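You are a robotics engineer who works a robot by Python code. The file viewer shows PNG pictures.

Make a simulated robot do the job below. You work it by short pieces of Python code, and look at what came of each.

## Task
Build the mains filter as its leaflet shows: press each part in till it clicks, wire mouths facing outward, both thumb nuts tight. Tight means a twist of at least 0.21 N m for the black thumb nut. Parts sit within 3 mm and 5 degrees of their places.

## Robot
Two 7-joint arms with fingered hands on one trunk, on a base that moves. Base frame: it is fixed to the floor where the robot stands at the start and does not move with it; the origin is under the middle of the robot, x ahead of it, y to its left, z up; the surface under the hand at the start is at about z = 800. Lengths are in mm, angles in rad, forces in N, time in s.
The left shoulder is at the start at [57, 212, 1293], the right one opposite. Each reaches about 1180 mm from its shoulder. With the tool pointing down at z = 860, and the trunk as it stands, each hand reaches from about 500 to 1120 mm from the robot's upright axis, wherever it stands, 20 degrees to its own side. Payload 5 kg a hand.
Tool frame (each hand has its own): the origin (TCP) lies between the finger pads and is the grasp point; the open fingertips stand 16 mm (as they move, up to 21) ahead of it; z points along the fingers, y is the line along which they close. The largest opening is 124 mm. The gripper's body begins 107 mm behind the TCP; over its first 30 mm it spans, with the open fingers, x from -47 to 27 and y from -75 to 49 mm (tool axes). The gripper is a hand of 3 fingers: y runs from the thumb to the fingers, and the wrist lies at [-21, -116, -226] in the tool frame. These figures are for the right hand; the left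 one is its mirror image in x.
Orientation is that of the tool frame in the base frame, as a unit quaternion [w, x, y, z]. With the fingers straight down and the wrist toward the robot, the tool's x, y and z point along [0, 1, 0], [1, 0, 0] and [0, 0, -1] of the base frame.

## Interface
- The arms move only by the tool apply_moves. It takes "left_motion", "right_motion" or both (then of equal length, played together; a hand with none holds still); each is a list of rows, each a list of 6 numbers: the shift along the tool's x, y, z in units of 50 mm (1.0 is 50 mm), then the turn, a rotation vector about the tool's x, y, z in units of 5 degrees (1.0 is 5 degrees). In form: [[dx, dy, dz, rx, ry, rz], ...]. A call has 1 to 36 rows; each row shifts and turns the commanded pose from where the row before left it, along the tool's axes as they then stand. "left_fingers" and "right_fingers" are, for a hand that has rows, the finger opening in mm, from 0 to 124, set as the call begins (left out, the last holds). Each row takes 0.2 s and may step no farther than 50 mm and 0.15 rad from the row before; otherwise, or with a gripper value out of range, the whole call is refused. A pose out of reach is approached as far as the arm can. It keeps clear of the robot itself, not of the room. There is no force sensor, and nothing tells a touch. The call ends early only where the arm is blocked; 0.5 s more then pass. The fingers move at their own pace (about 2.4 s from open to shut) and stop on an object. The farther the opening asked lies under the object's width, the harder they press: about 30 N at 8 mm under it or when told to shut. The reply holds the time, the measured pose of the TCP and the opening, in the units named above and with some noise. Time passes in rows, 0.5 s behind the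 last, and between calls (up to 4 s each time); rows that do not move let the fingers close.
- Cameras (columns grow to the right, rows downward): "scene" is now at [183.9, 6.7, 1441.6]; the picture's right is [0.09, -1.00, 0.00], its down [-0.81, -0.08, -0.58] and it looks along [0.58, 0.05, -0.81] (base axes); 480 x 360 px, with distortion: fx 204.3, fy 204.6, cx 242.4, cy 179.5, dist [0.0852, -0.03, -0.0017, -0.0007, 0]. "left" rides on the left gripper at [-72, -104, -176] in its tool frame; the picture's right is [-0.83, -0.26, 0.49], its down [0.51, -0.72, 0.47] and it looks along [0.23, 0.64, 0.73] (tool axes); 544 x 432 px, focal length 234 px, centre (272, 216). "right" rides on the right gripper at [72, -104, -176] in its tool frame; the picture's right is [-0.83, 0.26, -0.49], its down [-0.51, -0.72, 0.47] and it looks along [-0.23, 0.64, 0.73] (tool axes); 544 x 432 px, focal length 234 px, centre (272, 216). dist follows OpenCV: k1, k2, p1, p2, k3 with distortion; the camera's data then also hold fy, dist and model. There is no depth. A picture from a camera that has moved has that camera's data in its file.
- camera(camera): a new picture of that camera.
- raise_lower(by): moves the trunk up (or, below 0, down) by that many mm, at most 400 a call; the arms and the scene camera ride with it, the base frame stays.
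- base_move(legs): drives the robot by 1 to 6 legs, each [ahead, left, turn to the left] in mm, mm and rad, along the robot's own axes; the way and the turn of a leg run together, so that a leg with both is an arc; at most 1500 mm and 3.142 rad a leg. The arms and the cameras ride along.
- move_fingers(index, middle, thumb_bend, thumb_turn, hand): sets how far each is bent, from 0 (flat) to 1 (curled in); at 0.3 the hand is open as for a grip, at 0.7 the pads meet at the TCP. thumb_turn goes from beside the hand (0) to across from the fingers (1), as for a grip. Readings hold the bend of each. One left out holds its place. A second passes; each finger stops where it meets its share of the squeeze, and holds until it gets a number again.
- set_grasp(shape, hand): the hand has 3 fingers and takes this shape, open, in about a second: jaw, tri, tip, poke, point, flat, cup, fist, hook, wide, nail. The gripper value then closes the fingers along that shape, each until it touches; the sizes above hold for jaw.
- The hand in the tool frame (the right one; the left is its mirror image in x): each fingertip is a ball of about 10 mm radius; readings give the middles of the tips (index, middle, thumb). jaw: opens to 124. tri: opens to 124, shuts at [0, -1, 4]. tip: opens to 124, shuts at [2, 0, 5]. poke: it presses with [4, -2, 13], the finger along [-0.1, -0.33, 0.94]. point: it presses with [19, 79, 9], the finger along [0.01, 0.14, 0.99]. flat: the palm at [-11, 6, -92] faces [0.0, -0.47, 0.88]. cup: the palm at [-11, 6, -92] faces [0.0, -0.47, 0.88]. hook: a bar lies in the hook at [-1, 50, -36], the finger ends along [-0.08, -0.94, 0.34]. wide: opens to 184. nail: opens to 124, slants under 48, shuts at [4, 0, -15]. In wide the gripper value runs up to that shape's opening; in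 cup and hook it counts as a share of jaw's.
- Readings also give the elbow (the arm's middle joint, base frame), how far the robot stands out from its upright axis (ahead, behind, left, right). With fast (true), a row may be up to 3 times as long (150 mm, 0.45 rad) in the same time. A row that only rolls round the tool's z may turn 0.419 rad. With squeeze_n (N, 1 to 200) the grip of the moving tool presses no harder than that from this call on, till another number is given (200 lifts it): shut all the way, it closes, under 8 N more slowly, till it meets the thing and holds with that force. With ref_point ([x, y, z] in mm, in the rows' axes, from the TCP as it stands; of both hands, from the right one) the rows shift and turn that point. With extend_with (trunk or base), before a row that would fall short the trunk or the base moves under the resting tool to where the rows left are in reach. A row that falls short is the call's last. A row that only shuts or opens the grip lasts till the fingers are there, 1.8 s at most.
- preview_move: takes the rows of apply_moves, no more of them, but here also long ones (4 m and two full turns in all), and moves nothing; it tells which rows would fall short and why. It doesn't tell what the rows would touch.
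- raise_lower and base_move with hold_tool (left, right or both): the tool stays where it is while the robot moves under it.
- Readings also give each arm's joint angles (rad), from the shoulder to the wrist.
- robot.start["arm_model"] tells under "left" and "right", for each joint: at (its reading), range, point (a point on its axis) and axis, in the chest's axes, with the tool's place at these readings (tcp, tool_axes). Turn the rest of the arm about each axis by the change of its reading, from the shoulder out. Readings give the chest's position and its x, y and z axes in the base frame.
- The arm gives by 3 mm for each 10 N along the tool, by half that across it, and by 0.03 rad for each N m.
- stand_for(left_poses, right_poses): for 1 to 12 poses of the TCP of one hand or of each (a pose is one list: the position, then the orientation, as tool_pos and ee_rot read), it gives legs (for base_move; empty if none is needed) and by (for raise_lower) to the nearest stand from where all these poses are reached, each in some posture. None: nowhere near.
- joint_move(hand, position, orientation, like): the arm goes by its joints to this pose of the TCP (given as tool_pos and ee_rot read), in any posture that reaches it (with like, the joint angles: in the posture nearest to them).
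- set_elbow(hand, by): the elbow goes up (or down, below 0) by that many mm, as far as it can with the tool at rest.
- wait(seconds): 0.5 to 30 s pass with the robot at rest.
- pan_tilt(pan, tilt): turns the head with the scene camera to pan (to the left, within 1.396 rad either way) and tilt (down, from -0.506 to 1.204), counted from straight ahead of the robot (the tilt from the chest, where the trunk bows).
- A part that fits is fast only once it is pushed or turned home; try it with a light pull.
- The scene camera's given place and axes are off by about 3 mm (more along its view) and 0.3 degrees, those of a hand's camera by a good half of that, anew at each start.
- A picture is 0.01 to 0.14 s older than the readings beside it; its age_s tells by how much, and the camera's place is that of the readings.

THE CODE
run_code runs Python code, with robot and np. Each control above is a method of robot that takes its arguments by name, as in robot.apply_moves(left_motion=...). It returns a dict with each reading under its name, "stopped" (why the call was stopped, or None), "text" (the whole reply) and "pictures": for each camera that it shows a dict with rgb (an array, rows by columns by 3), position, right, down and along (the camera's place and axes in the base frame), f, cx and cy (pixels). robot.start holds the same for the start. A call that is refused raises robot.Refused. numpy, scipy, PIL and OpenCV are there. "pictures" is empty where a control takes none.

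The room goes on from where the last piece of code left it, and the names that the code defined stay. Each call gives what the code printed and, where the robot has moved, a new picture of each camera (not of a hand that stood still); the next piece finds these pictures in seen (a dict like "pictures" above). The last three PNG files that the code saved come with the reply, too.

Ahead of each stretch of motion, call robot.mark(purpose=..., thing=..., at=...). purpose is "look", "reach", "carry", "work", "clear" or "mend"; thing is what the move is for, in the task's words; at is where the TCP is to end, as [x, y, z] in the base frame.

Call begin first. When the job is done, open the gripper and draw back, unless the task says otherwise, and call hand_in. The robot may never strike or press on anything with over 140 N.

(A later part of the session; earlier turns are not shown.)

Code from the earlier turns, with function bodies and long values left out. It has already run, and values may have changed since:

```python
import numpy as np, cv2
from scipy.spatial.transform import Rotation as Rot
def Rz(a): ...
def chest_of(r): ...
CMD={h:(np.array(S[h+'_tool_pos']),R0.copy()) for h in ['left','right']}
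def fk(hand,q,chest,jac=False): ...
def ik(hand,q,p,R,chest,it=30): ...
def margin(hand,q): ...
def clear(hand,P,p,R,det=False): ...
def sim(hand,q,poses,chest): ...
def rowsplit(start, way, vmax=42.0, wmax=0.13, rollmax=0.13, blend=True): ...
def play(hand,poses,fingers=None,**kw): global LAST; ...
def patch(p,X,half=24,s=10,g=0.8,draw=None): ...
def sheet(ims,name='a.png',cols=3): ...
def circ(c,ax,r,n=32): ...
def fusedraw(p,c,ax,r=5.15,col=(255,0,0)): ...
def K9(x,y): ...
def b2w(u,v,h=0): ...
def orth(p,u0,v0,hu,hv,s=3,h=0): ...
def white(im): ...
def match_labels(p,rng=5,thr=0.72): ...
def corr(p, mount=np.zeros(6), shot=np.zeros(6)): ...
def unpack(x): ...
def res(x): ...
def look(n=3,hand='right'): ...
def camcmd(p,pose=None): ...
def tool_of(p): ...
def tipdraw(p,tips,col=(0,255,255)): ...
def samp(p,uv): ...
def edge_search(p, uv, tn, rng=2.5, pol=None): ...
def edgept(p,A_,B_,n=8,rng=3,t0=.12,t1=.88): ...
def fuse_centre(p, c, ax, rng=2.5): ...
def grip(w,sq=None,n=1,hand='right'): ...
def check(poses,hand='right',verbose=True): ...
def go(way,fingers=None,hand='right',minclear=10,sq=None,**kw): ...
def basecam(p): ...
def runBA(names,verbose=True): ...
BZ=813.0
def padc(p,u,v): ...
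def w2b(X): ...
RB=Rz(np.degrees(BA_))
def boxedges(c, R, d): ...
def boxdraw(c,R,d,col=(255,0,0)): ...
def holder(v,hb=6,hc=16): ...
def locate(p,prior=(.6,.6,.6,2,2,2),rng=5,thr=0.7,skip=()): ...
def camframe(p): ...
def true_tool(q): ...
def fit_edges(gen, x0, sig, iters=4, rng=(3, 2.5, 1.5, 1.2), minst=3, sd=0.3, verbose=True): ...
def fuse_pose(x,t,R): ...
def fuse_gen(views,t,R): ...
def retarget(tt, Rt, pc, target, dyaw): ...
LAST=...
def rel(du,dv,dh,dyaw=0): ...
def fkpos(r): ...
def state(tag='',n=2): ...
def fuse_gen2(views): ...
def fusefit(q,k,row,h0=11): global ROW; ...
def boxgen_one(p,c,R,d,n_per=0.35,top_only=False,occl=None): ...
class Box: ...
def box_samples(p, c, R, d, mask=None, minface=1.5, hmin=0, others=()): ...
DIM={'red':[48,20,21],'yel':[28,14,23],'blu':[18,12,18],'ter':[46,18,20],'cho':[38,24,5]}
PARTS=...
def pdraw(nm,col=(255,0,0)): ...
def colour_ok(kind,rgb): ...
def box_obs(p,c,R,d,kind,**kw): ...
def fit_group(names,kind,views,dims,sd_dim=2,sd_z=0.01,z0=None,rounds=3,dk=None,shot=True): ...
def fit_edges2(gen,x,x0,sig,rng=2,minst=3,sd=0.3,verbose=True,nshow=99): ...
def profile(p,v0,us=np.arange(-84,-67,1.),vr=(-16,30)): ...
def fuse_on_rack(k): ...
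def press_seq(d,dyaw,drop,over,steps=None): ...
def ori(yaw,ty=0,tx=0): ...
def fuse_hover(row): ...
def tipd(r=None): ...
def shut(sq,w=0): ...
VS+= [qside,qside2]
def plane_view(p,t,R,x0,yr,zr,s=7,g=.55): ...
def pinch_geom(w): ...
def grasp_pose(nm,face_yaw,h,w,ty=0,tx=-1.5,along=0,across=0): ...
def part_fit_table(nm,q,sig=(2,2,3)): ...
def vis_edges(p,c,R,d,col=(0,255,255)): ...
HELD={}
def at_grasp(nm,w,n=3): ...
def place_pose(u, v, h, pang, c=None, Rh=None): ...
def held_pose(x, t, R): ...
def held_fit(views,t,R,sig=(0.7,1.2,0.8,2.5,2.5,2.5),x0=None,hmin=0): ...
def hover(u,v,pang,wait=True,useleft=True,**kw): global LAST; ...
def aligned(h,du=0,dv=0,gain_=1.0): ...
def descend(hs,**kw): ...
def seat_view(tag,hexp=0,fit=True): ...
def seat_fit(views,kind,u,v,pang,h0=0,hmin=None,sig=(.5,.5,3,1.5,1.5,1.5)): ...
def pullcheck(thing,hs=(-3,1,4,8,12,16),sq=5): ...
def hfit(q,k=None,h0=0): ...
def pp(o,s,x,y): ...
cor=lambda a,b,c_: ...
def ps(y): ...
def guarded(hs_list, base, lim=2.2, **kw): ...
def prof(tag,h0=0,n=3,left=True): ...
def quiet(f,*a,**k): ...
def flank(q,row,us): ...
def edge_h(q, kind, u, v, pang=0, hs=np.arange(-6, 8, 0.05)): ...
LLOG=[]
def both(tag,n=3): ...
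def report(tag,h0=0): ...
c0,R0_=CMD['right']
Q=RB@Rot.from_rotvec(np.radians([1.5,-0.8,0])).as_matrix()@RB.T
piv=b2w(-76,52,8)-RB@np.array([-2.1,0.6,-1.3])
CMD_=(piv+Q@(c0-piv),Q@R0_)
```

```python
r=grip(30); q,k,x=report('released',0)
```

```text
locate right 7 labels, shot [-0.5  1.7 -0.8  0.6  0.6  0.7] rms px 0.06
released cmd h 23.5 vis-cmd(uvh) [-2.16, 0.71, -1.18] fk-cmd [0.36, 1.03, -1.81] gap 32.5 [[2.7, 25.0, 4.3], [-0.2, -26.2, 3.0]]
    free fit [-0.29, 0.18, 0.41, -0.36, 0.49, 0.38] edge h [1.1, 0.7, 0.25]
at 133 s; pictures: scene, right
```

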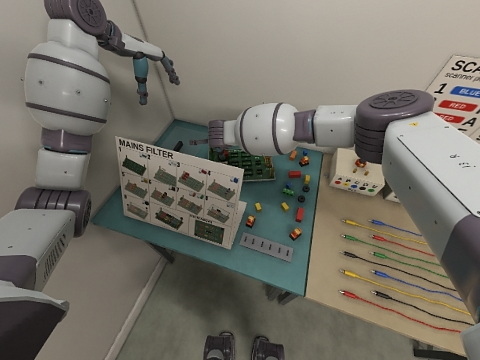

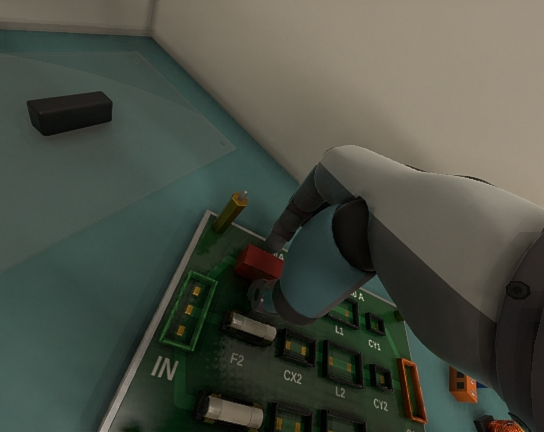

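```python
def pinch_geom(w):
    d=w+15.; return np.array([1.4,-0.8,4.0]),np.degrees(np.arctan2(3.0,d))
OFFP=np.array([-0.2,0.0,-0.8])
tg,Rg,P=grasp_pose('redC',PARTS['redC'][3]+90,16,19,tx=-3); tg=tg-OFFP; c=CMD['right'][0]
robot.mark(purpose='reach',thing='second red fuse cover',at=tg.tolist())
r=go([(c+[0,0,28],CMD['right'][1]),(c+[0,-40,66],CMD['right'][1]),((860,-160,905),Rg),(tg+[0,0,50],Rg),(tg+[0,0,26],Rg),(tg+[0,0,12],Rg),(tg+[0,0,4],Rg),(tg,Rg)],sq=14)
off,Rp_=at_grasp('redC',19)
```

```text
clear min 56 at row 0/12 sphere 6; joint margin 0.57; end q [1.55, 0.78, -1.98, 1.83, 0.41, -0.91, 1.59] elbow [ 629. -632. 1262.]
t=136.1 stopped=None
 right pos [855.2, -209.9, 821.7] gap 32.8 shape tip tips [[1.2, 24.9, 4.8], [-12.7, -4.3, -57.5], [-0.2, -26.2, 3.0]]
   q [1.55, 0.778, -1.986, 1.822, 0.412, -0.909, 1.587] elbow [631.5, -628.8, 1264.0]
   err ([0.75, 1.12, 1.16], [-0.23, 0.03, -0.19]) clear 82 chest [158.2, -193.9, 1362.7]
locate right 9 labels, shot [0.7 1.4 0.4 0.6 0.5 0.1] rms px 0.06
fit [853.09, -210.14, -70.61] 
   sd [0.13, 0.09, 0.41] n 42 med px 0.18
pinch middle in the part frame [-2.2  2.2 17.2] true-cmd [0.9 2.5 0.4] tips 51.2
at 136 s; pictures: scene, right, a.png
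```

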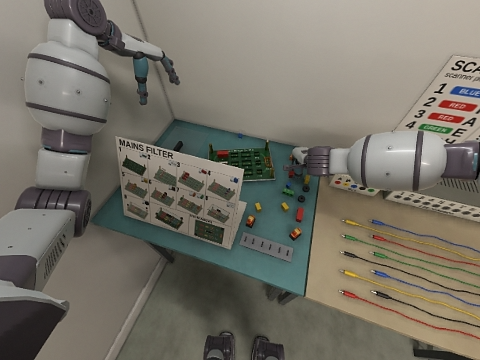

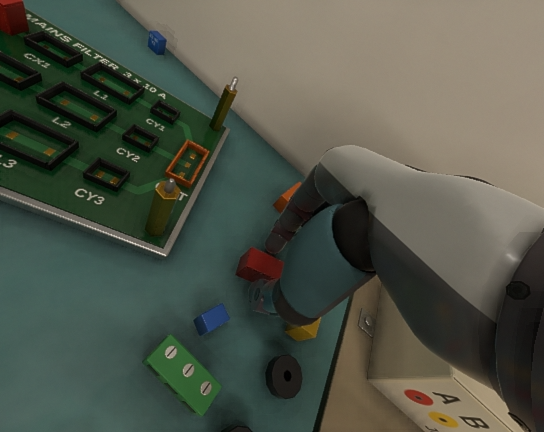

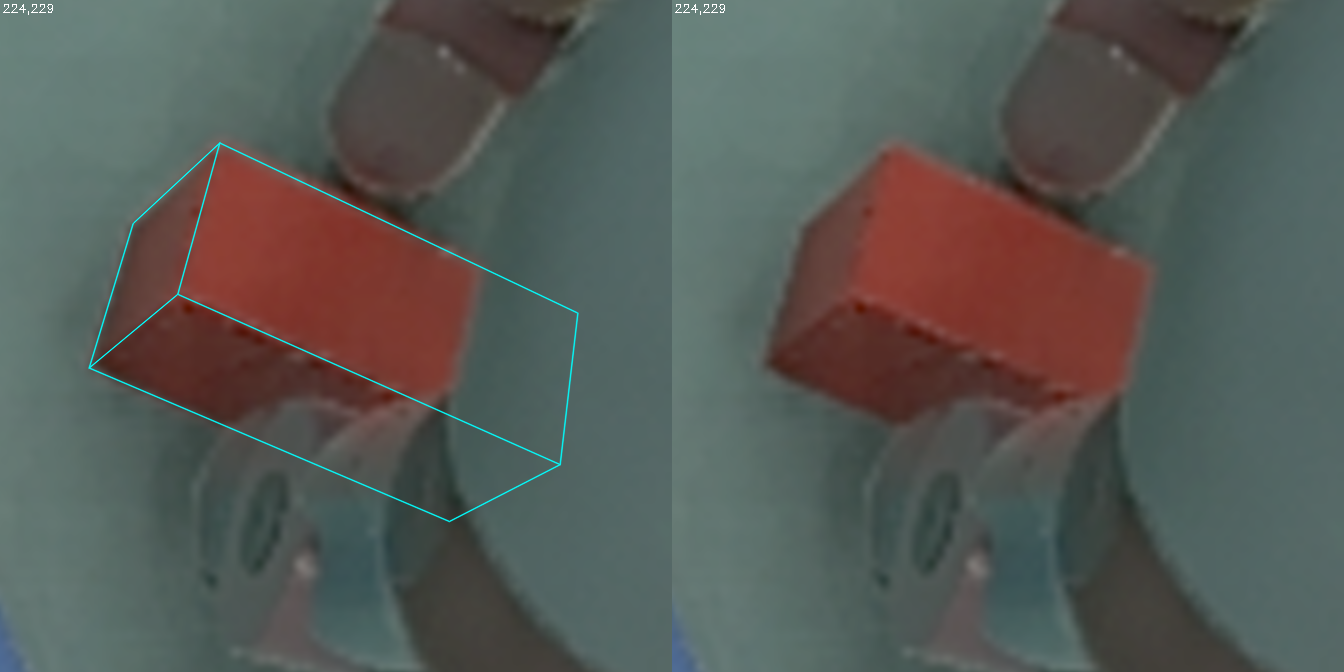

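```python
def centre_shut(off,Rp_,h,sq=14,thr=1.0,g=0.8):
    dlt=Rp_@(np.array([0,0,h])-off)*g
    if np.linalg.norm(dlt)>thr:
        play('right',[(CMD['right'][0]+dlt,CMD['right'][1])]); HELD['c']=HELD['c']-CMD['right'][1].T@dlt
    return shut(sq)
VS.append(HELD['q']); qC=HELD['q']
r=centre_shut(off,Rp_,16)
OFFB=RB@np.array([-2.0,0.3,-0.7])
T=place_pose(-76,0,23.5,0); print(T[0],np.degrees(np.arctan2(T[1][1,1],T[1][0,1])))
robot.mark(purpose='carry',thing='red cover to F2',at=(T[0]-[0,0,23.5]).tolist()); c=CMD['right'][0]
if tipd()>28:
    r=go([(c+[0,0,32],Rg),(c+[5,25,85],Rg),((865,-90,912),Rg),((845,10,905),T[1]),(T[0]+[4,-10,28],T[1]),(T[0]+[0,0,8],T[1]),T])
    q,k=hover(-76,0,0)
```

```text
shut [34.3 34.3] gap 17.1 [[3.5, 15.9, 5.3], [0.4, -18.2, 4.1]] t 138.8
[812.5  98.7 857.5] 16.75012311302749
clear min 16 at row 10/11 sphere 8; joint margin 0.58; end q [1.56, 0.22, -1.9, 1.56, 0.59, -1.14, 1.65] elbow [ 686. -369. 1243.]
t=141.6 stopped=None
 right pos [812.8, 99.5, 856.4] gap 17.1 shape tip tips [[3.5, 15.9, 5.3], [-12.0, -2.9, -71.3], [1.5, -18.7, 3.8]]
   q [1.548, 0.211, -1.895, 1.546, 0.586, -1.145, 1.639] elbow [685.8, -366.4, 1245.2]
   err ([0.31, 0.82, -1.07], [-0.17, -0.03, -0.08]) clear 17 chest [156.7, -193.4, 1364.2]
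locate right 10 labels, shot [-0.1  1.4 -1.5  0.7  0.1 -0.4] rms px 0.12
 cmd h 44.5 vis-cmd(uvh) [-1.93, 0.91, -2.58] fk-cmd [-1.55, 0.5, -1.65] gap 17.1 [[3.5, 15.9, 5.3], [1.5, -18.7, 3.8]]
locate left 7 labels, shot [-0.8  0.1 -0.2  1.   4.1 -1.1] rms px 0.04
fit [-0.05, 1.38, 1.45, -1.69, 1.63, 0.77] 
   sd [0.12, 0.15, 0.34, 0.55, 0.37, 0.32] n 86 med px 0.21
foot [-0.44, 1.5, 23.08] tilt u,v,yaw [-1.72, 1.64, 0.69]
at 142 s; pictures: scene, right, a.png
```

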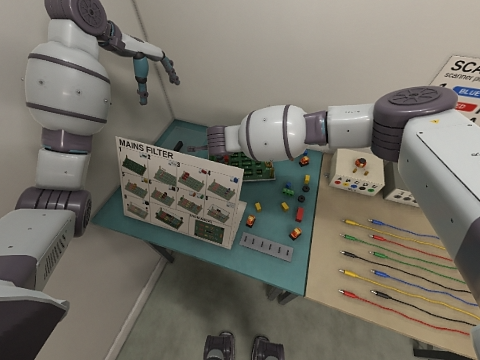

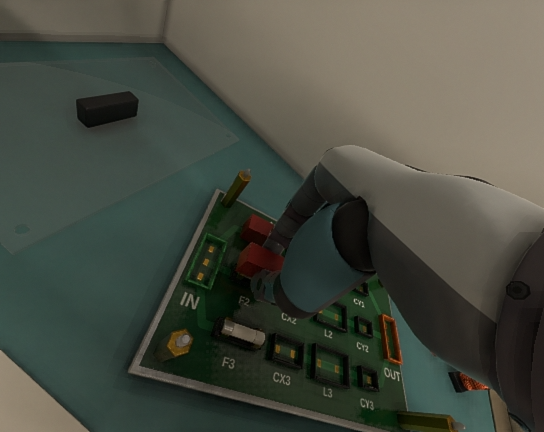

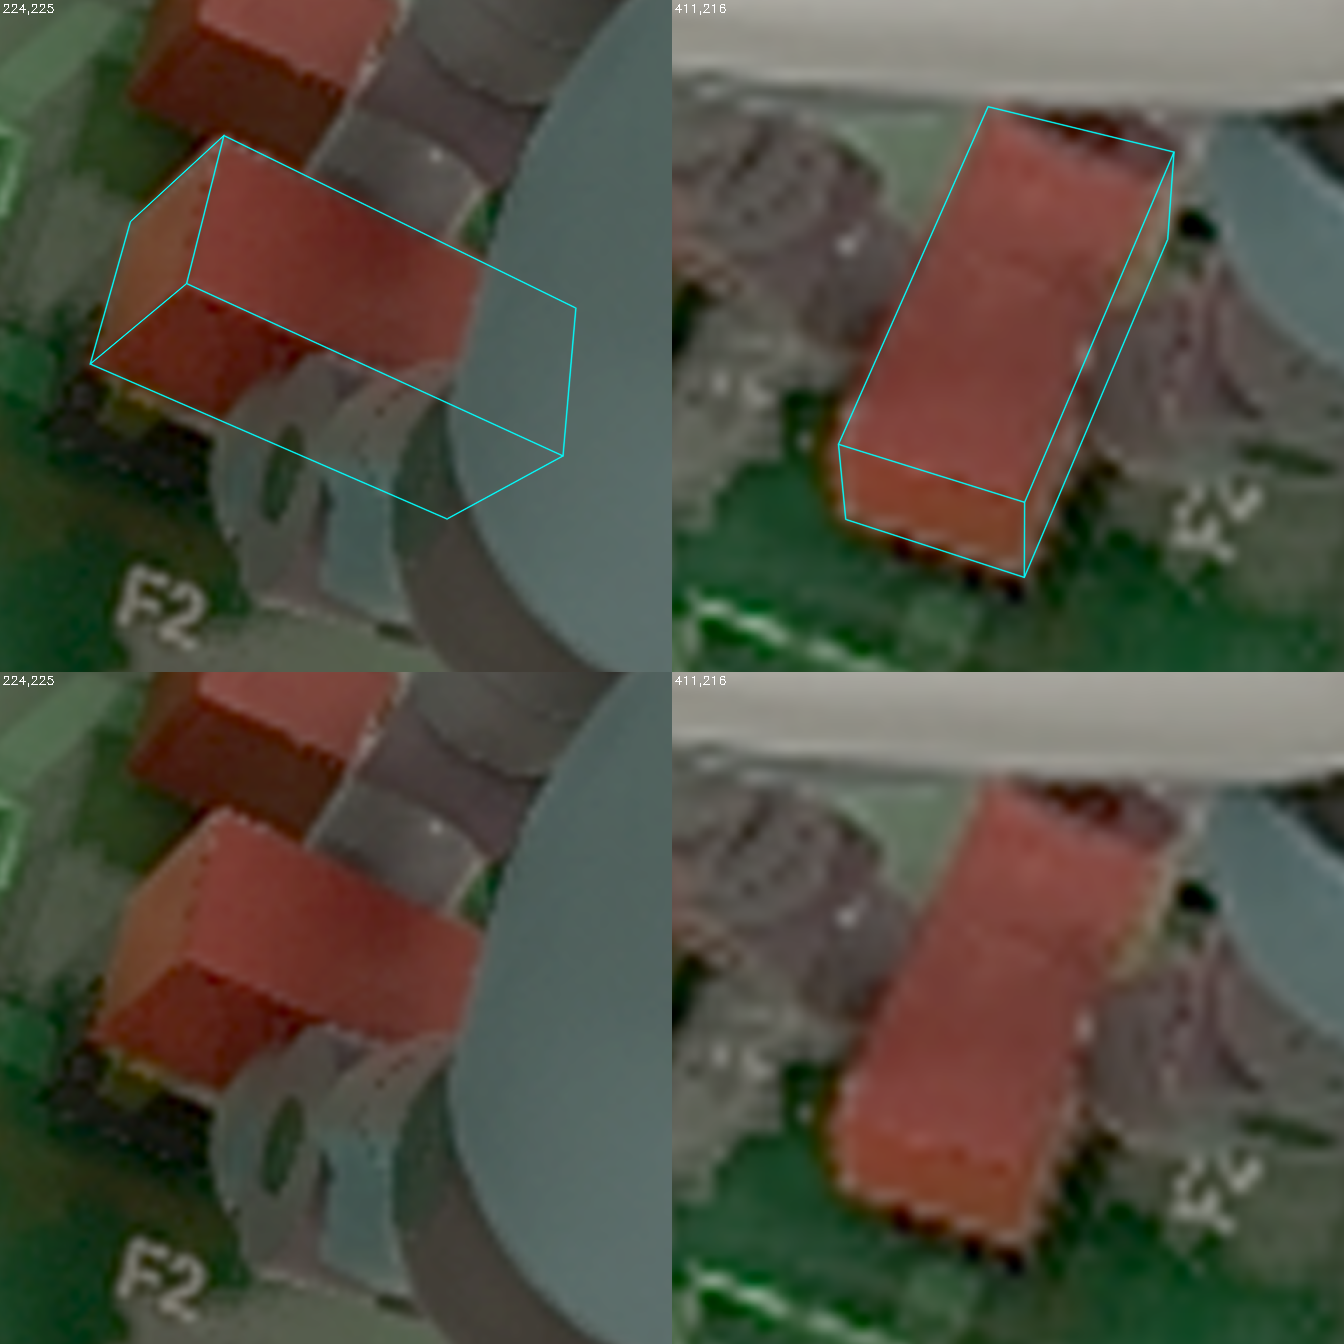

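```python
def insert(thing,steps,over=8,gain_=0.8,base=None,lim=2.4,du=0,dv=0,lift=7,op=None,minclear=6):
    HELD['cmd']=CMD['right']; kw=dict(gain_=gain_,du=du,dv=dv)
    if check([aligned(h,**kw) for hs in steps for h in hs]+[aligned(-over,**kw)])<minclear: raise RuntimeError('too close')
    b0=(HELD['t']-CMD['right'][0])[2]; base=b0 if base is None else base
    robot.mark(purpose='work',thing='press in the '+thing,at=aligned(0,**kw)[0].tolist())
    ok,q=guarded(steps,base,lim=lim,**kw)
    if not ok: return False
    h0=steps[-1][-1]-(base-b0)*-1
    z=b0-base   # the foot stands at h - z when the hand is free
    r=play('right',[aligned(h+z,**kw) for h in ((steps[-1][-1]-z)/2-1,-over/2,-over)]); q,k,x=report('pressed',0)
    if abs(x[2])>1.8: print('NOT HOME'); return False
    return finish(thing,lift,op)
def finish(thing,lift=7,op=None):
    lag=(true_tool(LLOG[-1][1])[0]-CMD['right'][0])[2]+1.2
    r=play('right',[rel(0,0,(lag-1.5)*.55),rel(0,0,lag-1.5)]); r=grip(0,1.2); q,k,t,R=both('eased',2); z0=t[2]
    robot.mark(purpose='work',thing='light pull on the '+thing,at=rel(0,0,lift)[0].tolist())
    r=play('right',[rel(0,0,lift*.3),rel(0,0,lift*.65),rel(0,0,lift)]); q,k,x=report('light pull',0); print('    hand rose %.1f'%(true_tool(q)[0][2]-z0))
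    u,v=HELD['uv']; d=DIM[HELD['kind']]; c0=b2w(u,v,0); R0_=RB@Rz(HELD['pang']); cc=c0+[0,0,d[2]/2]
    sheet([patch(q,cc,42,8,.55,vis_edges(q,c0,R0_,d)),patch(k,cc,24,14,.55,vis_edges(k,c0,R0_,d))],cols=2)
    return abs(x[2])<1.5
ok=insert('red cover on F2',[[22,19,15,11],[8,4.5]],gain_=0.6,base=-1.6); print(ok)
```

```text
clear min 8 at row 1/7 sphere 8; joint margin 0.60; end q [1.51, 0.2, -1.92, 1.52, 0.52, -1.14, 1.67] elbow [ 679. -361. 1224.]
locate right 9 labels, shot [-0.7  1.1 -1.6  1.3  0.6 -1. ] rms px 0.09
h 11 cmd h 32.4 vis-cmd(uvh) [-2.12, 0.01, -1.71] fk-cmd [-0.8, 0.54, 0.06] gap 17.0 [[3.5, 15.9, 5.3], [1.5, -18.7, 3.8]]
   lag -0.1 foot by hand [-0.2 -0.9 11.9]
locate right 9 labels, shot [-0.3  1.2 -0.8  0.9 -0.1 -1.1] rms px 0.08
h 4.5 cmd h 25.9 vis-cmd(uvh) [-2.21, 0.03, -1.5] fk-cmd [-1.8, -0.43, -0.06] gap 17.0 [[3.5, 15.9, 5.3], [1.5, -18.7, 3.8]]
   lag 0.1 foot by hand [-0.3 -0.8  5.6]
locate right 9 labels, shot [ 0.   2.4  1.9  0.4  0.2 -0.7] rms px 0.1
pressed cmd h 12.4 vis-cmd(uvh) [-2.27, 0.48, 5.34] fk-cmd [-0.98, 0.49, 8.29] gap 17.5 [[3.5, 15.9, 5.3], [0.7, -16.9, 3.0]]
    free fit [0.22, 0.31, -0.12, -0.17, -0.23, -0.04] edge h [0.85, 0.4, 0.15]
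locate right 9 labels, shot [-0.4  2.1  0.1  1.   0.3  0.3] rms px 0.09
eased cmd h 17.5 vis-cmd(uvh) [-2.02, 0.45, 1.26] fk-cmd [-2.19, 0.01, 2.68] gap 18.1 [[1.6, 17.3, 5.0], [0.9, -19.7, 3.0]]
locate right 9 labels, shot [-0.2  1.7 -0.4  1.2  0.3 -1.4] rms px 0.07
light pull cmd h 24.5 vis-cmd(uvh) [-2.27, 0.63, -0.09] fk-cmd [-1.19, 0.85, 0.6] gap 13.7 [[2.2, 18.1, 5.9], [-0.3, -18.7, 4.0]]
    free fit [-0.0, -0.22, 0.75, -0.65, -0.24, -0.29] edge h [0.85, 0.45, 0.65]
    hand rose 5.6
True
at 147 s; pictures: scene, right, a.png
```

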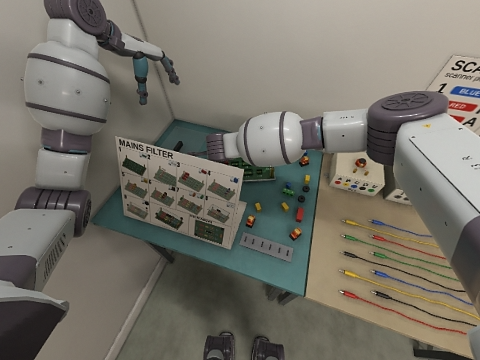

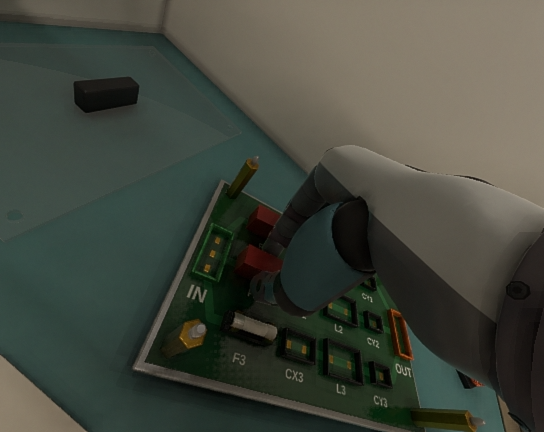

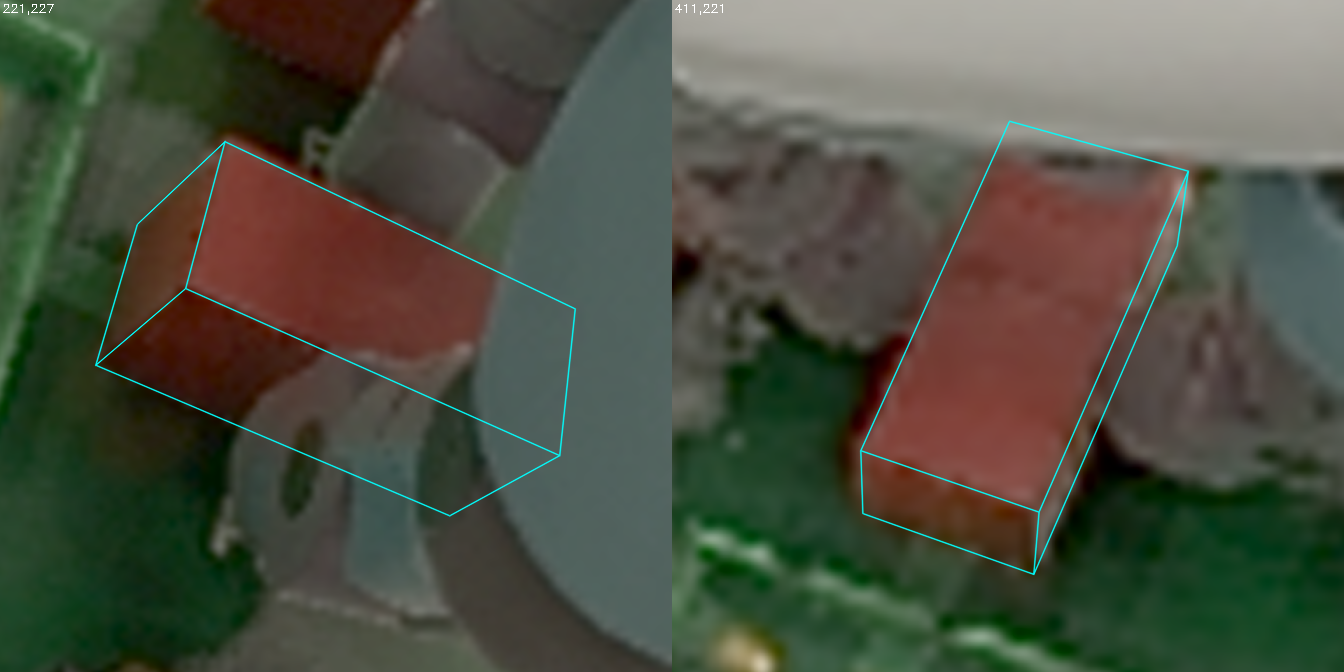

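```python
tg,Rg,P=grasp_pose('redA',PARTS['redA'][3]+90,16.5,19,tx=-3); c=CMD['right'][0]
way1=[(c+[1,0,28],CMD['right'][1]),(c+[15,-40,66],ori(26)),((800,-150,905),ori(55)),(tg+[15,10,65],Rg),(tg+[0,0,28],Rg),(tg+[0,0,12],Rg),(tg,Rg)]
P1=rowsplit(CMD['right'],way1); check(P1)
for nm,Rp,mids in [('turned',ori(196.5,0,-3),[((720,-200,912),ori(110)),((770,-60,912),ori(150)),((772,30,905),ori(185))]),('lean',ori(16.5,35,-3),[((770,-170,912),ori(55,20)),((800,-10,905),ori(25,33))])]:
    tt=b2w(-76,-52,44); P2=rowsplit((tg,Rg),[(tg+[0,0,32],Rg),(tg+[10,5,80],Rg)]+mids+[(tt+[0,0,25],Rp),(tt,Rp),(tt-[0,0,30],Rp)])
    o=sim('right',np.array(LAST['right_joint angles']),P1+P2,chest_of(LAST))
    print(nm)
    for a in o[len(P1)-1:]: print('  ',round(a[0][0]),a[0][1],round(a[1],2),a[2].round(2).tolist(),a[3].round())
```

```text
clear min 10 at row 0/14 sphere 8; joint margin -0.14; end q [1.92, 0.85, -2.57, 2.0, 1.06, -0.03, 0.16] elbow [ 616. -667. 1376.]
turned
   81 8 -0.01 [1.92, 0.85, -2.57, 2.0, 1.06, -0.03, 0.16] [ 616. -667. 1376.]
   104 8 -0.05 [2.0, 0.84, -2.62, 2.04, 1.08, -0.03, 0.17] [ 616. -665. 1400.]
   144 8 -0.16 [2.14, 0.78, -2.72, 2.08, 1.13, 0.02, 0.2] [ 619. -647. 1451.]
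   160 12 -0.3 [2.25, 0.6, -2.87, 2.06, 1.16, 0.19, 0.25] [ 639. -578. 1509.]
   150 12 -0.4 [2.28, 0.42, -2.96, 1.99, 1.09, 0.35, 0.34] [ 654. -497. 1539.]
   140 12 -0.45 [2.28, 0.29, -3.01, 1.93, 1.01, 0.47, 0.41] [ 658. -438. 1551.]
   132 12 -0.47 [2.28, 0.19, -3.04, 1.86, 0.92, 0.57, 0.47] [ 658. -391. 1555.]
   120 12 -0.48 [2.27, 0.1, -3.04, 1.79, 0.85, 0.66, 0.5] [ 658. -351. 1550.]
   111 12 -0.48 [2.24, 0.03, -3.04, 1.71, 0.79, 0.74, 0.52] [ 656. -315. 1542.]
   106 12 -0.48 [2.22, -0.04, -3.04, 1.63, 0.72, 0.83, 0.53] [ 654. -284. 1531.]
   105 12 -0.48 [2.2, -0.09, -3.04, 1.53, 0.66, 0.91, 0.54] [ 650. -256. 1518.]
   106 8 -0.47 [2.16, -0.15, -3.04, 1.44, 0.6, 0.99, 0.54] [ 646. -230. 1504.]
   95 8 -0.47 [2.13, -0.2, -3.04, 1.35, 0.54, 1.07, 0.53] [ 642. -208. 1489.]
   91 8 -0.47 [2.11, -0.24, -3.04, 1.28, 0.48, 1.13, 0.5] [ 637. -189. 1476.]
   89 8 -0.47 [2.08, -0.28, -3.03, 1.21, 0.43, 1.2, 0.47] [ 631. -171. 1462.]
   89 8 -0.47 [2.05, -0.32, -3.03, 1.13, 0.37, 1.26, 0.43] [ 625. -154. 1447.]
   91 8 -0.47 [2.02, -0.36, -3.04, 1.05, 0.31, 1.32, 0.39] [ 618. -137. 1431.]
   94 8 -0.48 [1.96, -0.4, -3.04, 0.93, 0.26, 1.41, 0.36] [ 610. -119. 1401.]
   99 8 -0.49 [1.85, -0.45, -3.06, 0.74, 0.2, 1.54, 0.33] [ 599. -101. 1352.]
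   85 6 -0.52 [1.74, -0.45, -3.09, 0.62, 0.18, 1.57, 0.33] [ 596. -102. 1306.]
   73 6 -0.53 [1.68, -0.45, -3.1, 0.56, 0.17, 1.58, 0.34] [ 593. -104. 1282.]
lean
   81 8 -0.01 [1.92, 0.85, -2.57, 2.0, 1.06, -0.03, 0.16] [ 616. -667. 1376.]
   104 8 -0.05 [2.0, 0.84, -2.62, 2.04, 1.08, -0.03, 0.17] [ 616. -665. 1401.]
   144 8 -0.16 [2.14, 0.78, -2.73, 2.08, 1.13, 0.02, 0.2] [ 619. -647. 1452.]
   161 8 -0.21 [2.21, 0.7, -2.78, 2.06, 1.2, 0.09, 0.28] [ 628. -617. 1482.]
   161 8 -0.24 [2.21, 0.62, -2.81, 2.01, 1.27, 0.15, 0.4] [ 641. -583. 1494.]
   160 8 -0.27 [2.22, 0.54, -2.83, 1.95, 1.31, 0.22, 0.55] [ 652. -548. 1503.]
   160 8 -0.29 [2.21, 0.47, -2.86, 1.9, 1.34, 0.27, 0.71] [ 660. -516. 1509.]
   159 8 -0.31 [2.21, 0.41, -2.88, 1.84, 1.36, 0.32, 0.87] [ 666. -487. 1512.]
   152 8 -0.21 [2.16, 0.45, -2.77, 1.83, 1.52, 0.23, 0.81] [ 670. -501. 1489.]
   137 13 -0.14 [2.11, 0.43, -2.71, 1.82, 1.91, 0.22, 0.53] [ 677. -492. 1473.]
   112 13 -0.19 [2.12, 0.32, -2.75, 1.81, 2.16, 0.33, 0.5] [ 682. -440. 1480.]
   93 13 -0.21 [2.11, 0.23, -2.77, 1.79, 2.36, 0.41, 0.51] [ 684. -396. 1481.]
   74 13 -0.22 [2.1, 0.13, -2.78, 1.78, 2.53, 0.49, 0.51] [ 682. -350. 1479.]
   49 13 -0.23 [2.09, 0.02, -2.8, 1.79, 2.69, 0.59, 0.49] [ 675. -298. 1474.]
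   22 8 -0.23 [2.07, -0.08, -2.79, 1.78, 2.84, 0.68, 0.48] [ 665. -251. 1465.]
   33 8 -0.24 [2.0, -0.1, -2.8, 1.73, 2.84, 0.7, 0.47] [ 669. -242. 1429.]
   35 8 -0.25 [1.96, -0.1, -2.81, 1.69, 2.83, 0.71, 0.47] [ 671. -241. 1411.]
at 147 s; pictures: none, as the robot has not moved
```

```python
def simq(q,poses,cst):
    out=[]
    for p,R in poses:
        q,ok=ik('right',q,p,R,cst,it=8); t,Rt,P=fk('right',q,cst); out.append((clear('right',P,p,R),margin('right',q),q.copy(),ok))
    return out
def score(o,q0):
    Q=np.array([q0]+[a[2] for a in o]); return min(a[0] for a in o[2:]),min(a[1] for a in o),np.abs(np.diff(Q,axis=0)).max(),np.abs(Q[:,5]).min()
q0=np.array(LAST['right_joint angles']); cst=chest_of(LAST); res_=[]
for tyP in (-10,0,10):
  for tym in (-25,-12,0,15):
    for txm in (-20,-10,0,12):
        tg,Rg,P=grasp_pose('redA',PARTS['redA'][3]+90,16.5,19,ty=tyP,tx=-3)
        w1=[(c+[1,0,28],CMD['right'][1]),(c+[15,-40,66],ori(26)),((800,-170,915),ori(55,tym,txm)),(tg+[15,10,65],ori(85,(tym+tyP)/2,txm/2)),(tg+[0,0,28],Rg),(tg,Rg)]
        o=simq(q0,rowsplit(CMD['right'],w1),cst); s=score(o,q0); res_.append((o[-1][2][2],tyP,tym,txm,s,o[-1][2]))
for a in sorted(res_,key=lambda a:-a[0])[:14]: print(a[1:4],np.round(a[4],2).tolist(),a[5].round(2).tolist())
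```

```text
(10, 15, 12) [60.86, 0.53, 0.31, 0.48] [1.49, 1.03, -1.96, 1.9, 1.88, -0.48, -0.74]
(-10, 15, 12) [61.27, 0.4, 0.31, 0.35] [1.51, 1.08, -2.04, 2.09, 0.79, -0.35, 0.09]
(10, 15, 0) [58.48, 0.35, 0.42, 0.32] [1.58, 1.01, -2.08, 1.9, 1.96, -0.42, -0.78]
(0, 15, 12) [60.3, 0.48, 0.3, 0.33] [1.58, 1.04, -2.09, 2.0, 1.43, -0.33, -0.38]
(10, 0, 12) [58.23, 0.36, 0.25, 0.42] [1.59, 1.01, -2.09, 1.9, 1.97, -0.42, -0.79]
(-10, 15, 0) [58.51, 0.28, 0.5, 0.3] [1.57, 1.06, -2.12, 2.09, 0.73, -0.32, 0.17]
(-10, 0, 12) [58.25, 0.3, 0.25, 0.31] [1.59, 1.06, -2.14, 2.09, 0.71, -0.31, 0.2]
(10, -12, 12) [44.56, 0.13, 0.41, 0.3] [1.69, 0.97, -2.22, 1.9, 2.09, -0.36, -0.87]
(10, 0, 0) [49.05, 0.01, 0.61, 0.14] [1.69, 0.97, -2.22, 1.9, 2.09, -0.35, -0.87]
(-10, 0, 0) [49.05, 0.09, 0.26, 0.23] [1.66, 1.03, -2.23, 2.09, 0.61, -0.29, 0.33]
(-10, -12, 12) [44.7, 0.22, 0.15, 0.28] [1.67, 1.03, -2.24, 2.09, 0.6, -0.28, 0.34]
(0, 15, 0) [58.55, 0.3, 0.42, 0.23] [1.72, 0.99, -2.27, 2.0, 1.43, -0.23, -0.34]
(-10, 15, -10) [54.89, -0.19, 0.25, 0.05] [1.7, 1.01, -2.28, 2.09, 0.55, -0.27, 0.41]
(0, 0, 12) [58.22, 0.28, 0.2, 0.22] [1.73, 0.99, -2.29, 2.0, 1.43, -0.22, -0.33]
at 147 s; pictures: none, as the robot has not moved
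```

```python
def lean(R,ty,tx): return R@Rot.from_euler('xy',[tx,ty],degrees=True).as_matrix()
def plan(start,q0,way,free,opts=((0,0),(15,12),(15,0),(0,12),(-15,12),(-15,0),(25,20),(0,25),(-25,15),(0,-12),(15,-12),(-15,-12)),j3=-1.9,verbose=True):
    # free: {index: weight}; the same lean, weighted, is given to those waypoints
    best=None; cst=chest_of(LAST)
    for ty,tx in opts:
        w=[(p,lean(R,ty*free.get(i,0),tx*free.get(i,0))) for i,(p,R) in enumerate(way)]
        o=simq(q0,rowsplit(start,w),cst); s=score(o,q0); ok=all(a[3] for a in o)
        J=min(s[0],25)/25*2+min(s[1],0.3)/0.3*2-max(s[2]-0.25,0)*3-abs(o[-1][2][2]-j3)*0.8-np.hypot(ty,tx)/60-(0 if ok else 10)
        if best is None or J>best[0]: best=(J,(ty,tx),s,o[-1][2],w,ok)
    if verbose: print('lean',best[1],'clear %.0f margin %.2f maxstep %.2f min|j6| %.2f'%best[2],best[3].round(2).tolist(),'ok',best[5])
    return best[4],best[3]
tg,Rg,P=grasp_pose('redA',PARTS['redA'][3]+90,16.5,19,ty=10,tx=-3)
w1,q1=plan(CMD['right'],q0,[(c+[1,0,28],CMD['right'][1]),(c+[15,-40,66],ori(26)),((800,-170,915),ori(55)),(tg+[15,10,65],Rg),(tg+[0,0,28],Rg),(tg+[0,0,12],Rg),(tg+[0,0,4],Rg),(tg,Rg)],{2:1,3:.5})
Rp=ori(196.5,10,-3); tt=b2w(-76,-52,44)
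w2,q2=plan((tg,Rg),q1,[(tg+[0,0,32],Rg),(tg+[10,5,80],Rg),((720,-200,915),ori(110,10)),((770,-60,915),ori(150,10)),((772,30,905),ori(185,10)),(tt+[0,0,25],Rp),(tt,Rp),(tt-[0,0,30],Rp)],{2:1,3:1,4:.4})
```

```text
lean (0, 12) clear 58 margin 0.40 maxstep 0.28 min|j6| 0.43 [1.57, 1.01, -2.06, 1.9, 1.95, -0.43, -0.77] ok True
lean (0, 0) clear 44 margin 0.05 maxstep 0.21 min|j6| 0.43 [1.44, -0.35, -1.98, 0.29, 2.01, -1.85, -2.51] ok True
at 147 s; pictures: none, as the robot has not moved
```

```python
for tyP,yawP in [(-12,196.5),(-20,196.5),(30,16.8),(35,17)]:
    tg,Rg,P=grasp_pose('redA',PARTS['redA'][3]+90,16.5,19,ty=tyP,tx=-2.5); print(tyP,yawP)
    w1,q1=plan(CMD['right'],q0,[(c+[1,0,28],CMD['right'][1]),(c+[15,-40,66],ori(26)),((800,-170,915),ori(55,tyP/2)),(tg+[15,10,65],Rg),(tg+[0,0,28],Rg),(tg+[0,0,12],Rg),(tg+[0,0,4],Rg),(tg,Rg)],{2:1,3:.5})
    Rp=ori(yawP,tyP,-2.5); tt=b2w(-76,-52,44)
    mids=[((720,-200,915),ori(110,tyP)),((770,-60,915),ori(150,tyP)),((772,30,905),ori(185,tyP))] if yawP>100 else [((720,-220,915),ori(65,tyP)),((790,-130,915),ori(45,tyP)),((795,0,905),ori(25,tyP))]
    w2,q2=plan((tg,Rg),q1,[(tg+[0,0,32],Rg),(tg+[10,5,80],Rg)]+mids+[(tt+[4,-5,20],Rp),(tt,Rp),(tt-[0,0,30],Rp)],{2:1,3:1,4:.6})
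```

```text
-12 196.5
lean (0, 12) clear 54 margin 0.28 maxstep 0.16 min|j6| 0.33 [1.63, 1.04, -2.2, 2.1, 0.53, -0.33, 0.37] ok True
lean (0, 25) clear 68 margin -0.05 maxstep 0.27 min|j6| 0.33 [1.55, -0.08, -2.02, 0.72, 2.32, -1.56, -2.61] ok True
-20 196.5
lean (15, 12) clear 59 margin 0.32 maxstep 0.27 min|j6| 0.44 [1.46, 1.09, -2.04, 2.16, 0.27, -0.44, 0.44] ok True
lean (0, 25) clear 64 margin 0.15 maxstep 0.30 min|j6| 0.41 [1.53, -0.01, -1.95, 0.78, 2.34, -1.52, -2.69] ok True
30 16.8
lean (-15, 12) clear 40 margin 0.43 maxstep 0.28 min|j6| 0.59 [1.43, 0.94, -1.89, 1.66, 2.34, -0.79, -0.96] ok True
lean (-15, 12) clear 19 margin 0.32 maxstep 0.35 min|j6| 0.42 [1.39, 0.45, -1.85, 1.7, 0.26, -0.71, 2.01] ok True
35 17
lean (-15, 12) clear 28 margin 0.45 maxstep 0.28 min|j6| 0.61 [1.39, 0.91, -1.85, 1.59, 2.39, -0.89, -0.97] ok True
lean (-25, 15) clear 31 margin 0.36 maxstep 0.26 min|j6| 0.56 [1.31, 0.49, -1.76, 1.69, 0.23, -0.63, 1.99] ok True
at 147 s; pictures: none, as the robot has not moved
```

```python
r=grip(27)
OFFP=np.array([0.2,1.0,-0.4])
tg,Rg,P=grasp_pose('redA',PARTS['redA'][3]+90,16.5,19,ty=35,tx=-2.5); tg=tg-OFFP; c=CMD['right'][0]
w1,q1=plan(CMD['right'],np.array(LAST['right_joint angles']),[(c+[1,0,28],CMD['right'][1]),(c+[15,-40,66],ori(26,5)),((800,-170,915),ori(55,18)),(tg+[15,10,65],Rg),(tg+[0,0,28],Rg),(tg+[0,0,12],Rg),(tg+[0,0,4],Rg),(tg,Rg)],{2:1,3:.5})
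robot.mark(purpose='reach',thing='third red fuse cover',at=tg.tolist())
r=go(w1,sq=14,minclear=6)
off,Rp_=at_grasp('redA',19)
```

```text
lean (-15, 12) clear 28 margin 0.44 maxstep 0.28 min|j6| 0.60 [1.4, 0.92, -1.85, 1.59, 2.4, -0.89, -0.98] ok True
clear min 10 at row 0/16 sphere 8; joint margin 0.44; end q [1.4, 0.92, -1.85, 1.59, 2.4, -0.89, -0.98] elbow [ 581. -686. 1231.]
t=152.7 stopped=None
 right pos [670.4, -259.6, 819.0] gap 25.2 shape tip tips [[1.8, 23.9, 5.0], [-12.9, -4.0, -56.9], [-0.1, -25.2, 4.5]]
   q [1.375, 0.92, -1.822, 1.597, 2.375, -0.895, -0.962] elbow [580.7, -687.8, 1227.1]
   err ([-2.08, -1.39, -0.11], [-0.13, 0.06, 0.16]) clear 29 chest [157.5, -193.0, 1363.5]
locate right 10 labels, shot [ 0.4  1.5 -0.8 -1.6  3.4  1. ] rms px 0.1
fit [668.87, -257.79, -0.75] 
   sd [0.09, 0.09, 0.37] n 30 med px 0.08
pinch middle in the part frame [-1.5  0.1 16.3] true-cmd [-1.6  0.9 -0.6] tips 49.1
at 153 s; pictures: scene, right, a.png
```

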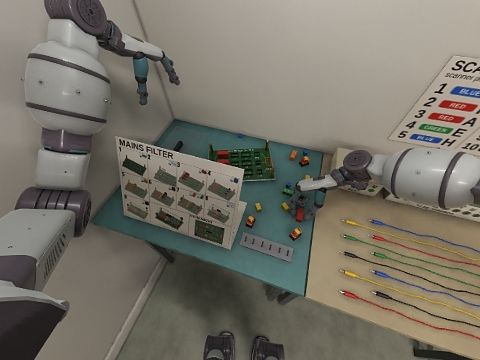

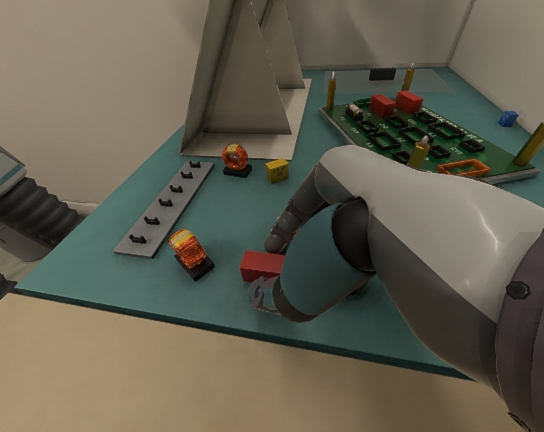

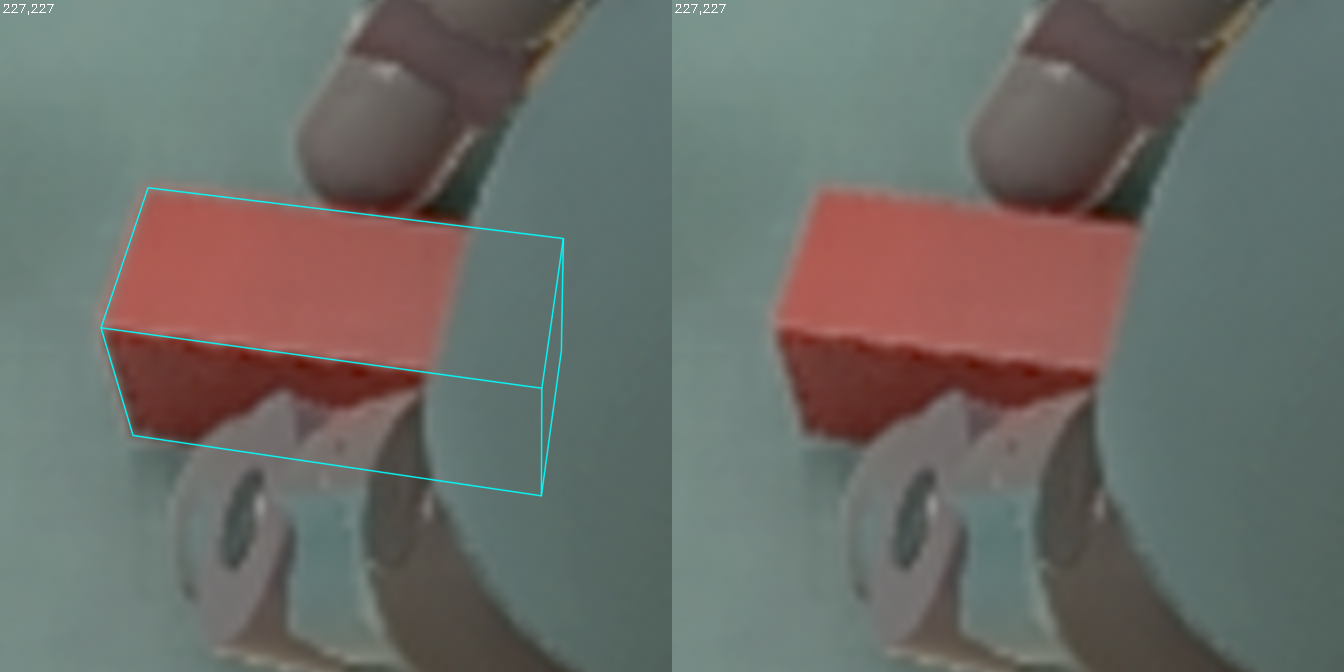

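```python
VS.append(HELD['q']); qA_=HELD['q']
r=centre_shut(off,Rp_,16.5,thr=1.5)
OFFB=RB@np.array([-2.0,0.6,-1.3])
T=place_pose(-76,-52,23.5,0); c=CMD['right'][0]; tyP=35
robot.mark(purpose='carry',thing='red cover to F3',at=(T[0]-[0,0,23.5]).tolist())
w2,q2=plan(CMD['right'],np.array(LAST['right_joint angles']),[(c+[0,0,32],Rg),(c+[10,5,80],Rg),((720,-220,915),ori(65,tyP)),((800,-130,918),ori(45,tyP)),((800,0,905),ori(25,tyP)),(T[0]+[4,-5,20],T[1]),(T[0]+[0,0,6],T[1]),T],{2:1,3:1,4:.6})
if tipd()>28:
    r=go(w2); q,k=hover(-76,-52,0)
```

```text
shut [33.3 33.3] gap 14.3 [[2.3, 15.4, 4.6], [-0.5, -17.8, 3.2]] t 154.3
lean (-25, 15) clear 31 margin 0.41 maxstep 0.25 min|j6| 0.58 [1.33, 0.51, -1.74, 1.74, 0.28, -0.65, 1.96] ok True
clear min 31 at row 15/17 sphere 8; joint margin 0.41; end q [1.33, 0.51, -1.74, 1.74, 0.28, -0.65, 1.96] elbow [ 644. -515. 1167.]
t=158.3 stopped=None
 right pos [764.4, 79.7, 856.4] gap 14.4 shape tip tips [[2.3, 15.4, 4.6], [-13.6, -2.4, -71.2], [0.3, -17.8, 3.4]]
   q [1.299, 0.515, -1.693, 1.737, 0.304, -0.665, 1.897] elbow [636.4, -518.5, 1157.4]
   err ([0.63, 1.11, -0.23], [-0.21, 0.15, 0.22]) clear 33 chest [157.8, -194.2, 1364.2]
locate right 4 labels, shot [ 0.2  1.6 -0.7  0.7  0.1  0.7] rms px 0.14
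 cmd h 43.6 vis-cmd(uvh) [-2.26, 0.92, -0.85] fk-cmd [-0.13, 1.1, 1.51] gap 14.4 [[2.3, 15.4, 4.6], [0.3, -17.8, 3.4]]
locate left 8 labels, shot [ 0.2  0.3  0.3 -0.1 -1.2  0.6] rms px 0.05
fit [-0.33, 0.86, 0.95, 1.65, 0.88, 0.08] 
   sd [0.09, 0.07, 0.17, 0.37, 0.53, 0.25] n 69 med px 0.13
foot [-0.85, 1.65, 24.89] tilt u,v,yaw [1.65, 0.91, 0.16]
at 159 s; pictures: scene, right, a.png
```

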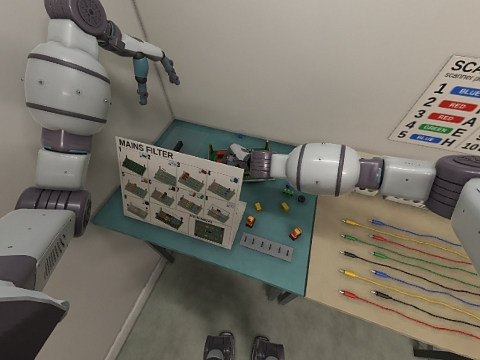

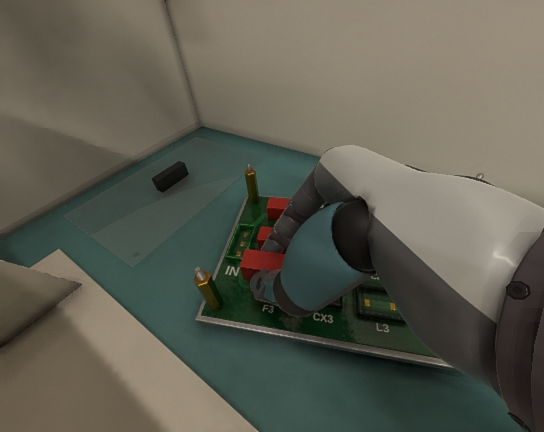

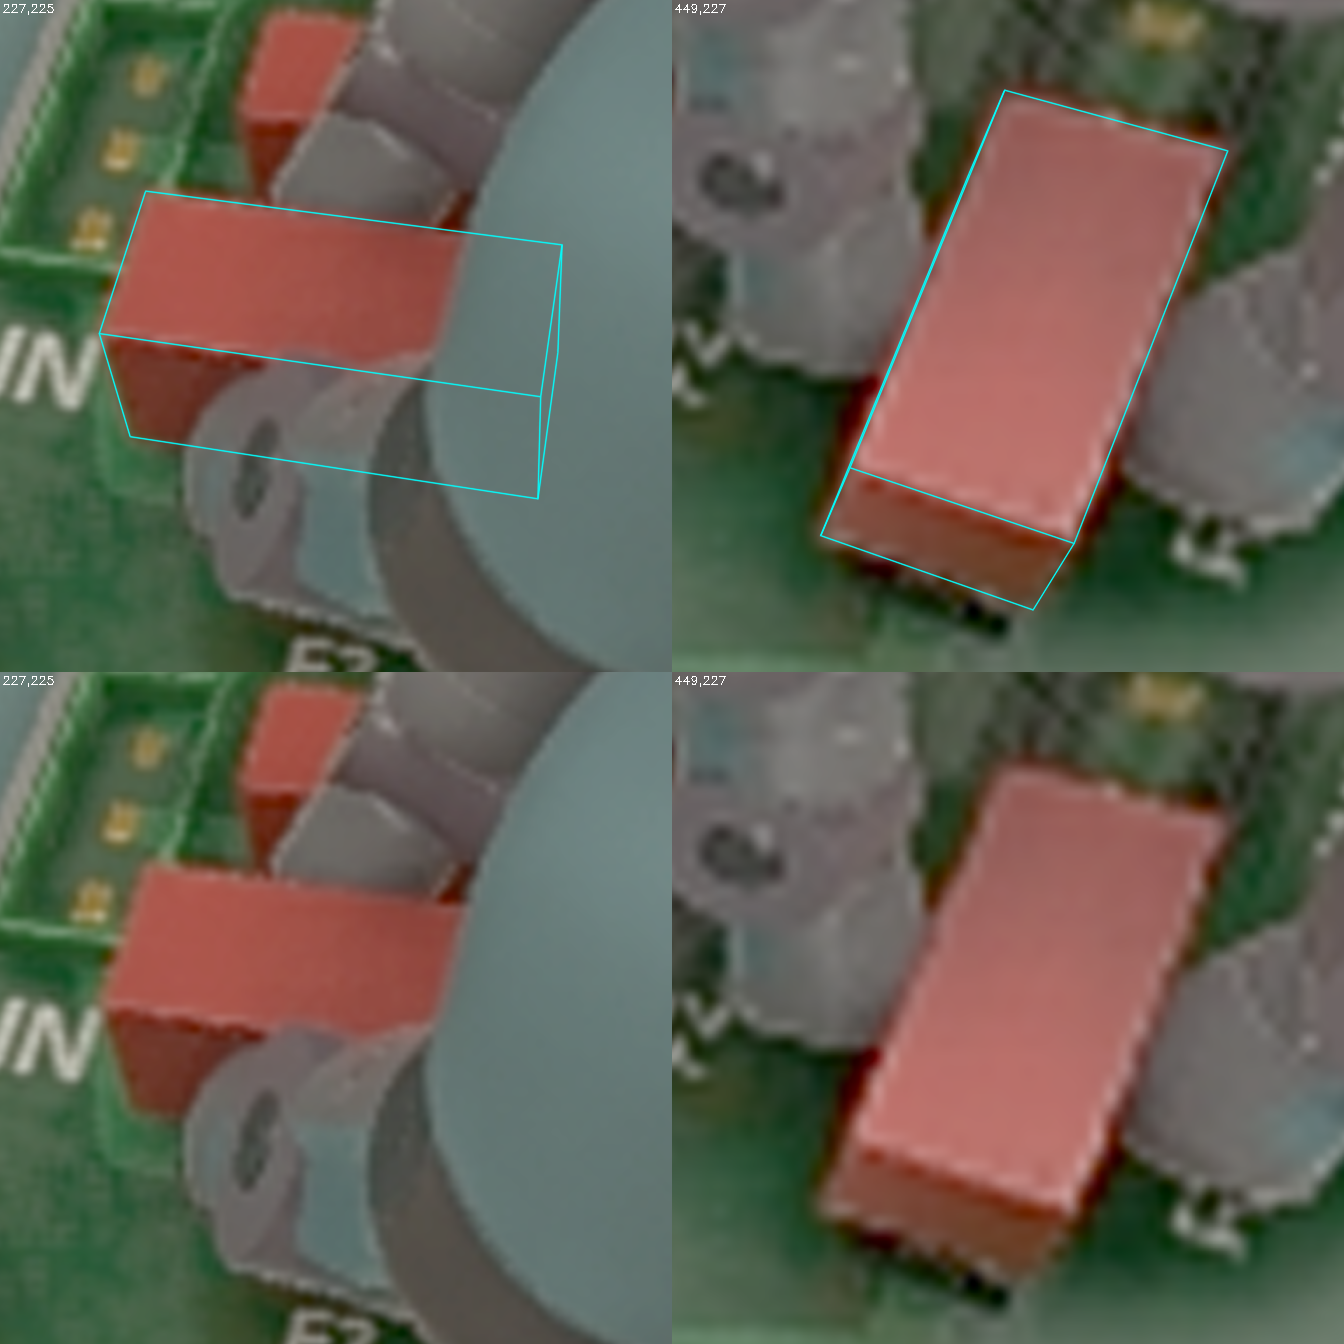

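```python
ok=insert('red cover on F3',[[23,19,15,11],[8,4.5]],gain_=0.8,over=7,base=-1.3); print(ok)
```

```text
clear min 32 at row 0/7 sphere 8; joint margin 0.78; end q [1.27, 0.5, -1.7, 1.69, 0.29, -0.64, 1.9] elbow [ 633. -510. 1143.]
locate right 3 labels, shot [ 0.1  1.4 -0.7  0.4 -0.   1. ] rms px 0.1
h 11 cmd h 29.8 vis-cmd(uvh) [-2.19, 0.55, -0.92] fk-cmd [-1.23, 0.59, 1.62] gap 14.4 [[2.3, 15.4, 4.6], [0.3, -17.8, 3.4]]
   lag 0.4 foot by hand [ 0.  -0.3 10.9]
locate right 2 labels, shot [ 0.2  2.1 -1.2 -0.2 -0.1  1.2] rms px 0.07
h 4.5 cmd h 23.3 vis-cmd(uvh) [-2.06, 0.81, -0.79] fk-cmd [-0.31, 0.39, 0.21] gap 14.4 [[2.3, 15.4, 4.6], [0.3, -17.8, 3.4]]
   lag 0.5 foot by hand [ 0.1 -0.1  4.6]
locate right 2 labels, shot [-0.2  2.2  1.5 -0.  -0.   0.7] rms px 0.05
pressed cmd h 12.2 vis-cmd(uvh) [-2.55, 0.97, 5.17] fk-cmd [-0.73, 0.61, 5.48] gap 15.5 [[2.3, 15.4, 4.6], [0.3, -17.8, 3.4]]
    free fit [-0.07, 0.05, 1.15, 0.09, -0.2, -0.0] edge h [1.15, 0.6, 1.95]
locate right 2 labels, shot [-0.4  2.2 -0.1  0.5  0.1 -0.4] rms px 0.02
eased cmd h 17.1 vis-cmd(uvh) [-2.64, 0.5, 1.16] fk-cmd [0.08, 0.21, 2.0] gap 13.9 [[3.1, 16.6, 6.3], [0.7, -17.9, 3.6]]
locate right 2 labels, shot [-0.2  2.3 -1.7  0.3  0.1  0.1] rms px 0.05
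light pull cmd h 24.1 vis-cmd(uvh) [-2.4, 0.43, -2.03] fk-cmd [-0.83, 1.73, -1.18] gap 11.3 [[2.1, 18.3, 6.2], [-0.2, -19.2, 4.0]]
    free fit [-0.08, 0.15, 1.44, 0.63, -0.3, 0.13] edge h [1.4, 0.65, 2.4]
    hand rose 3.8
True
at 164 s; pictures: scene, right, a.png
```

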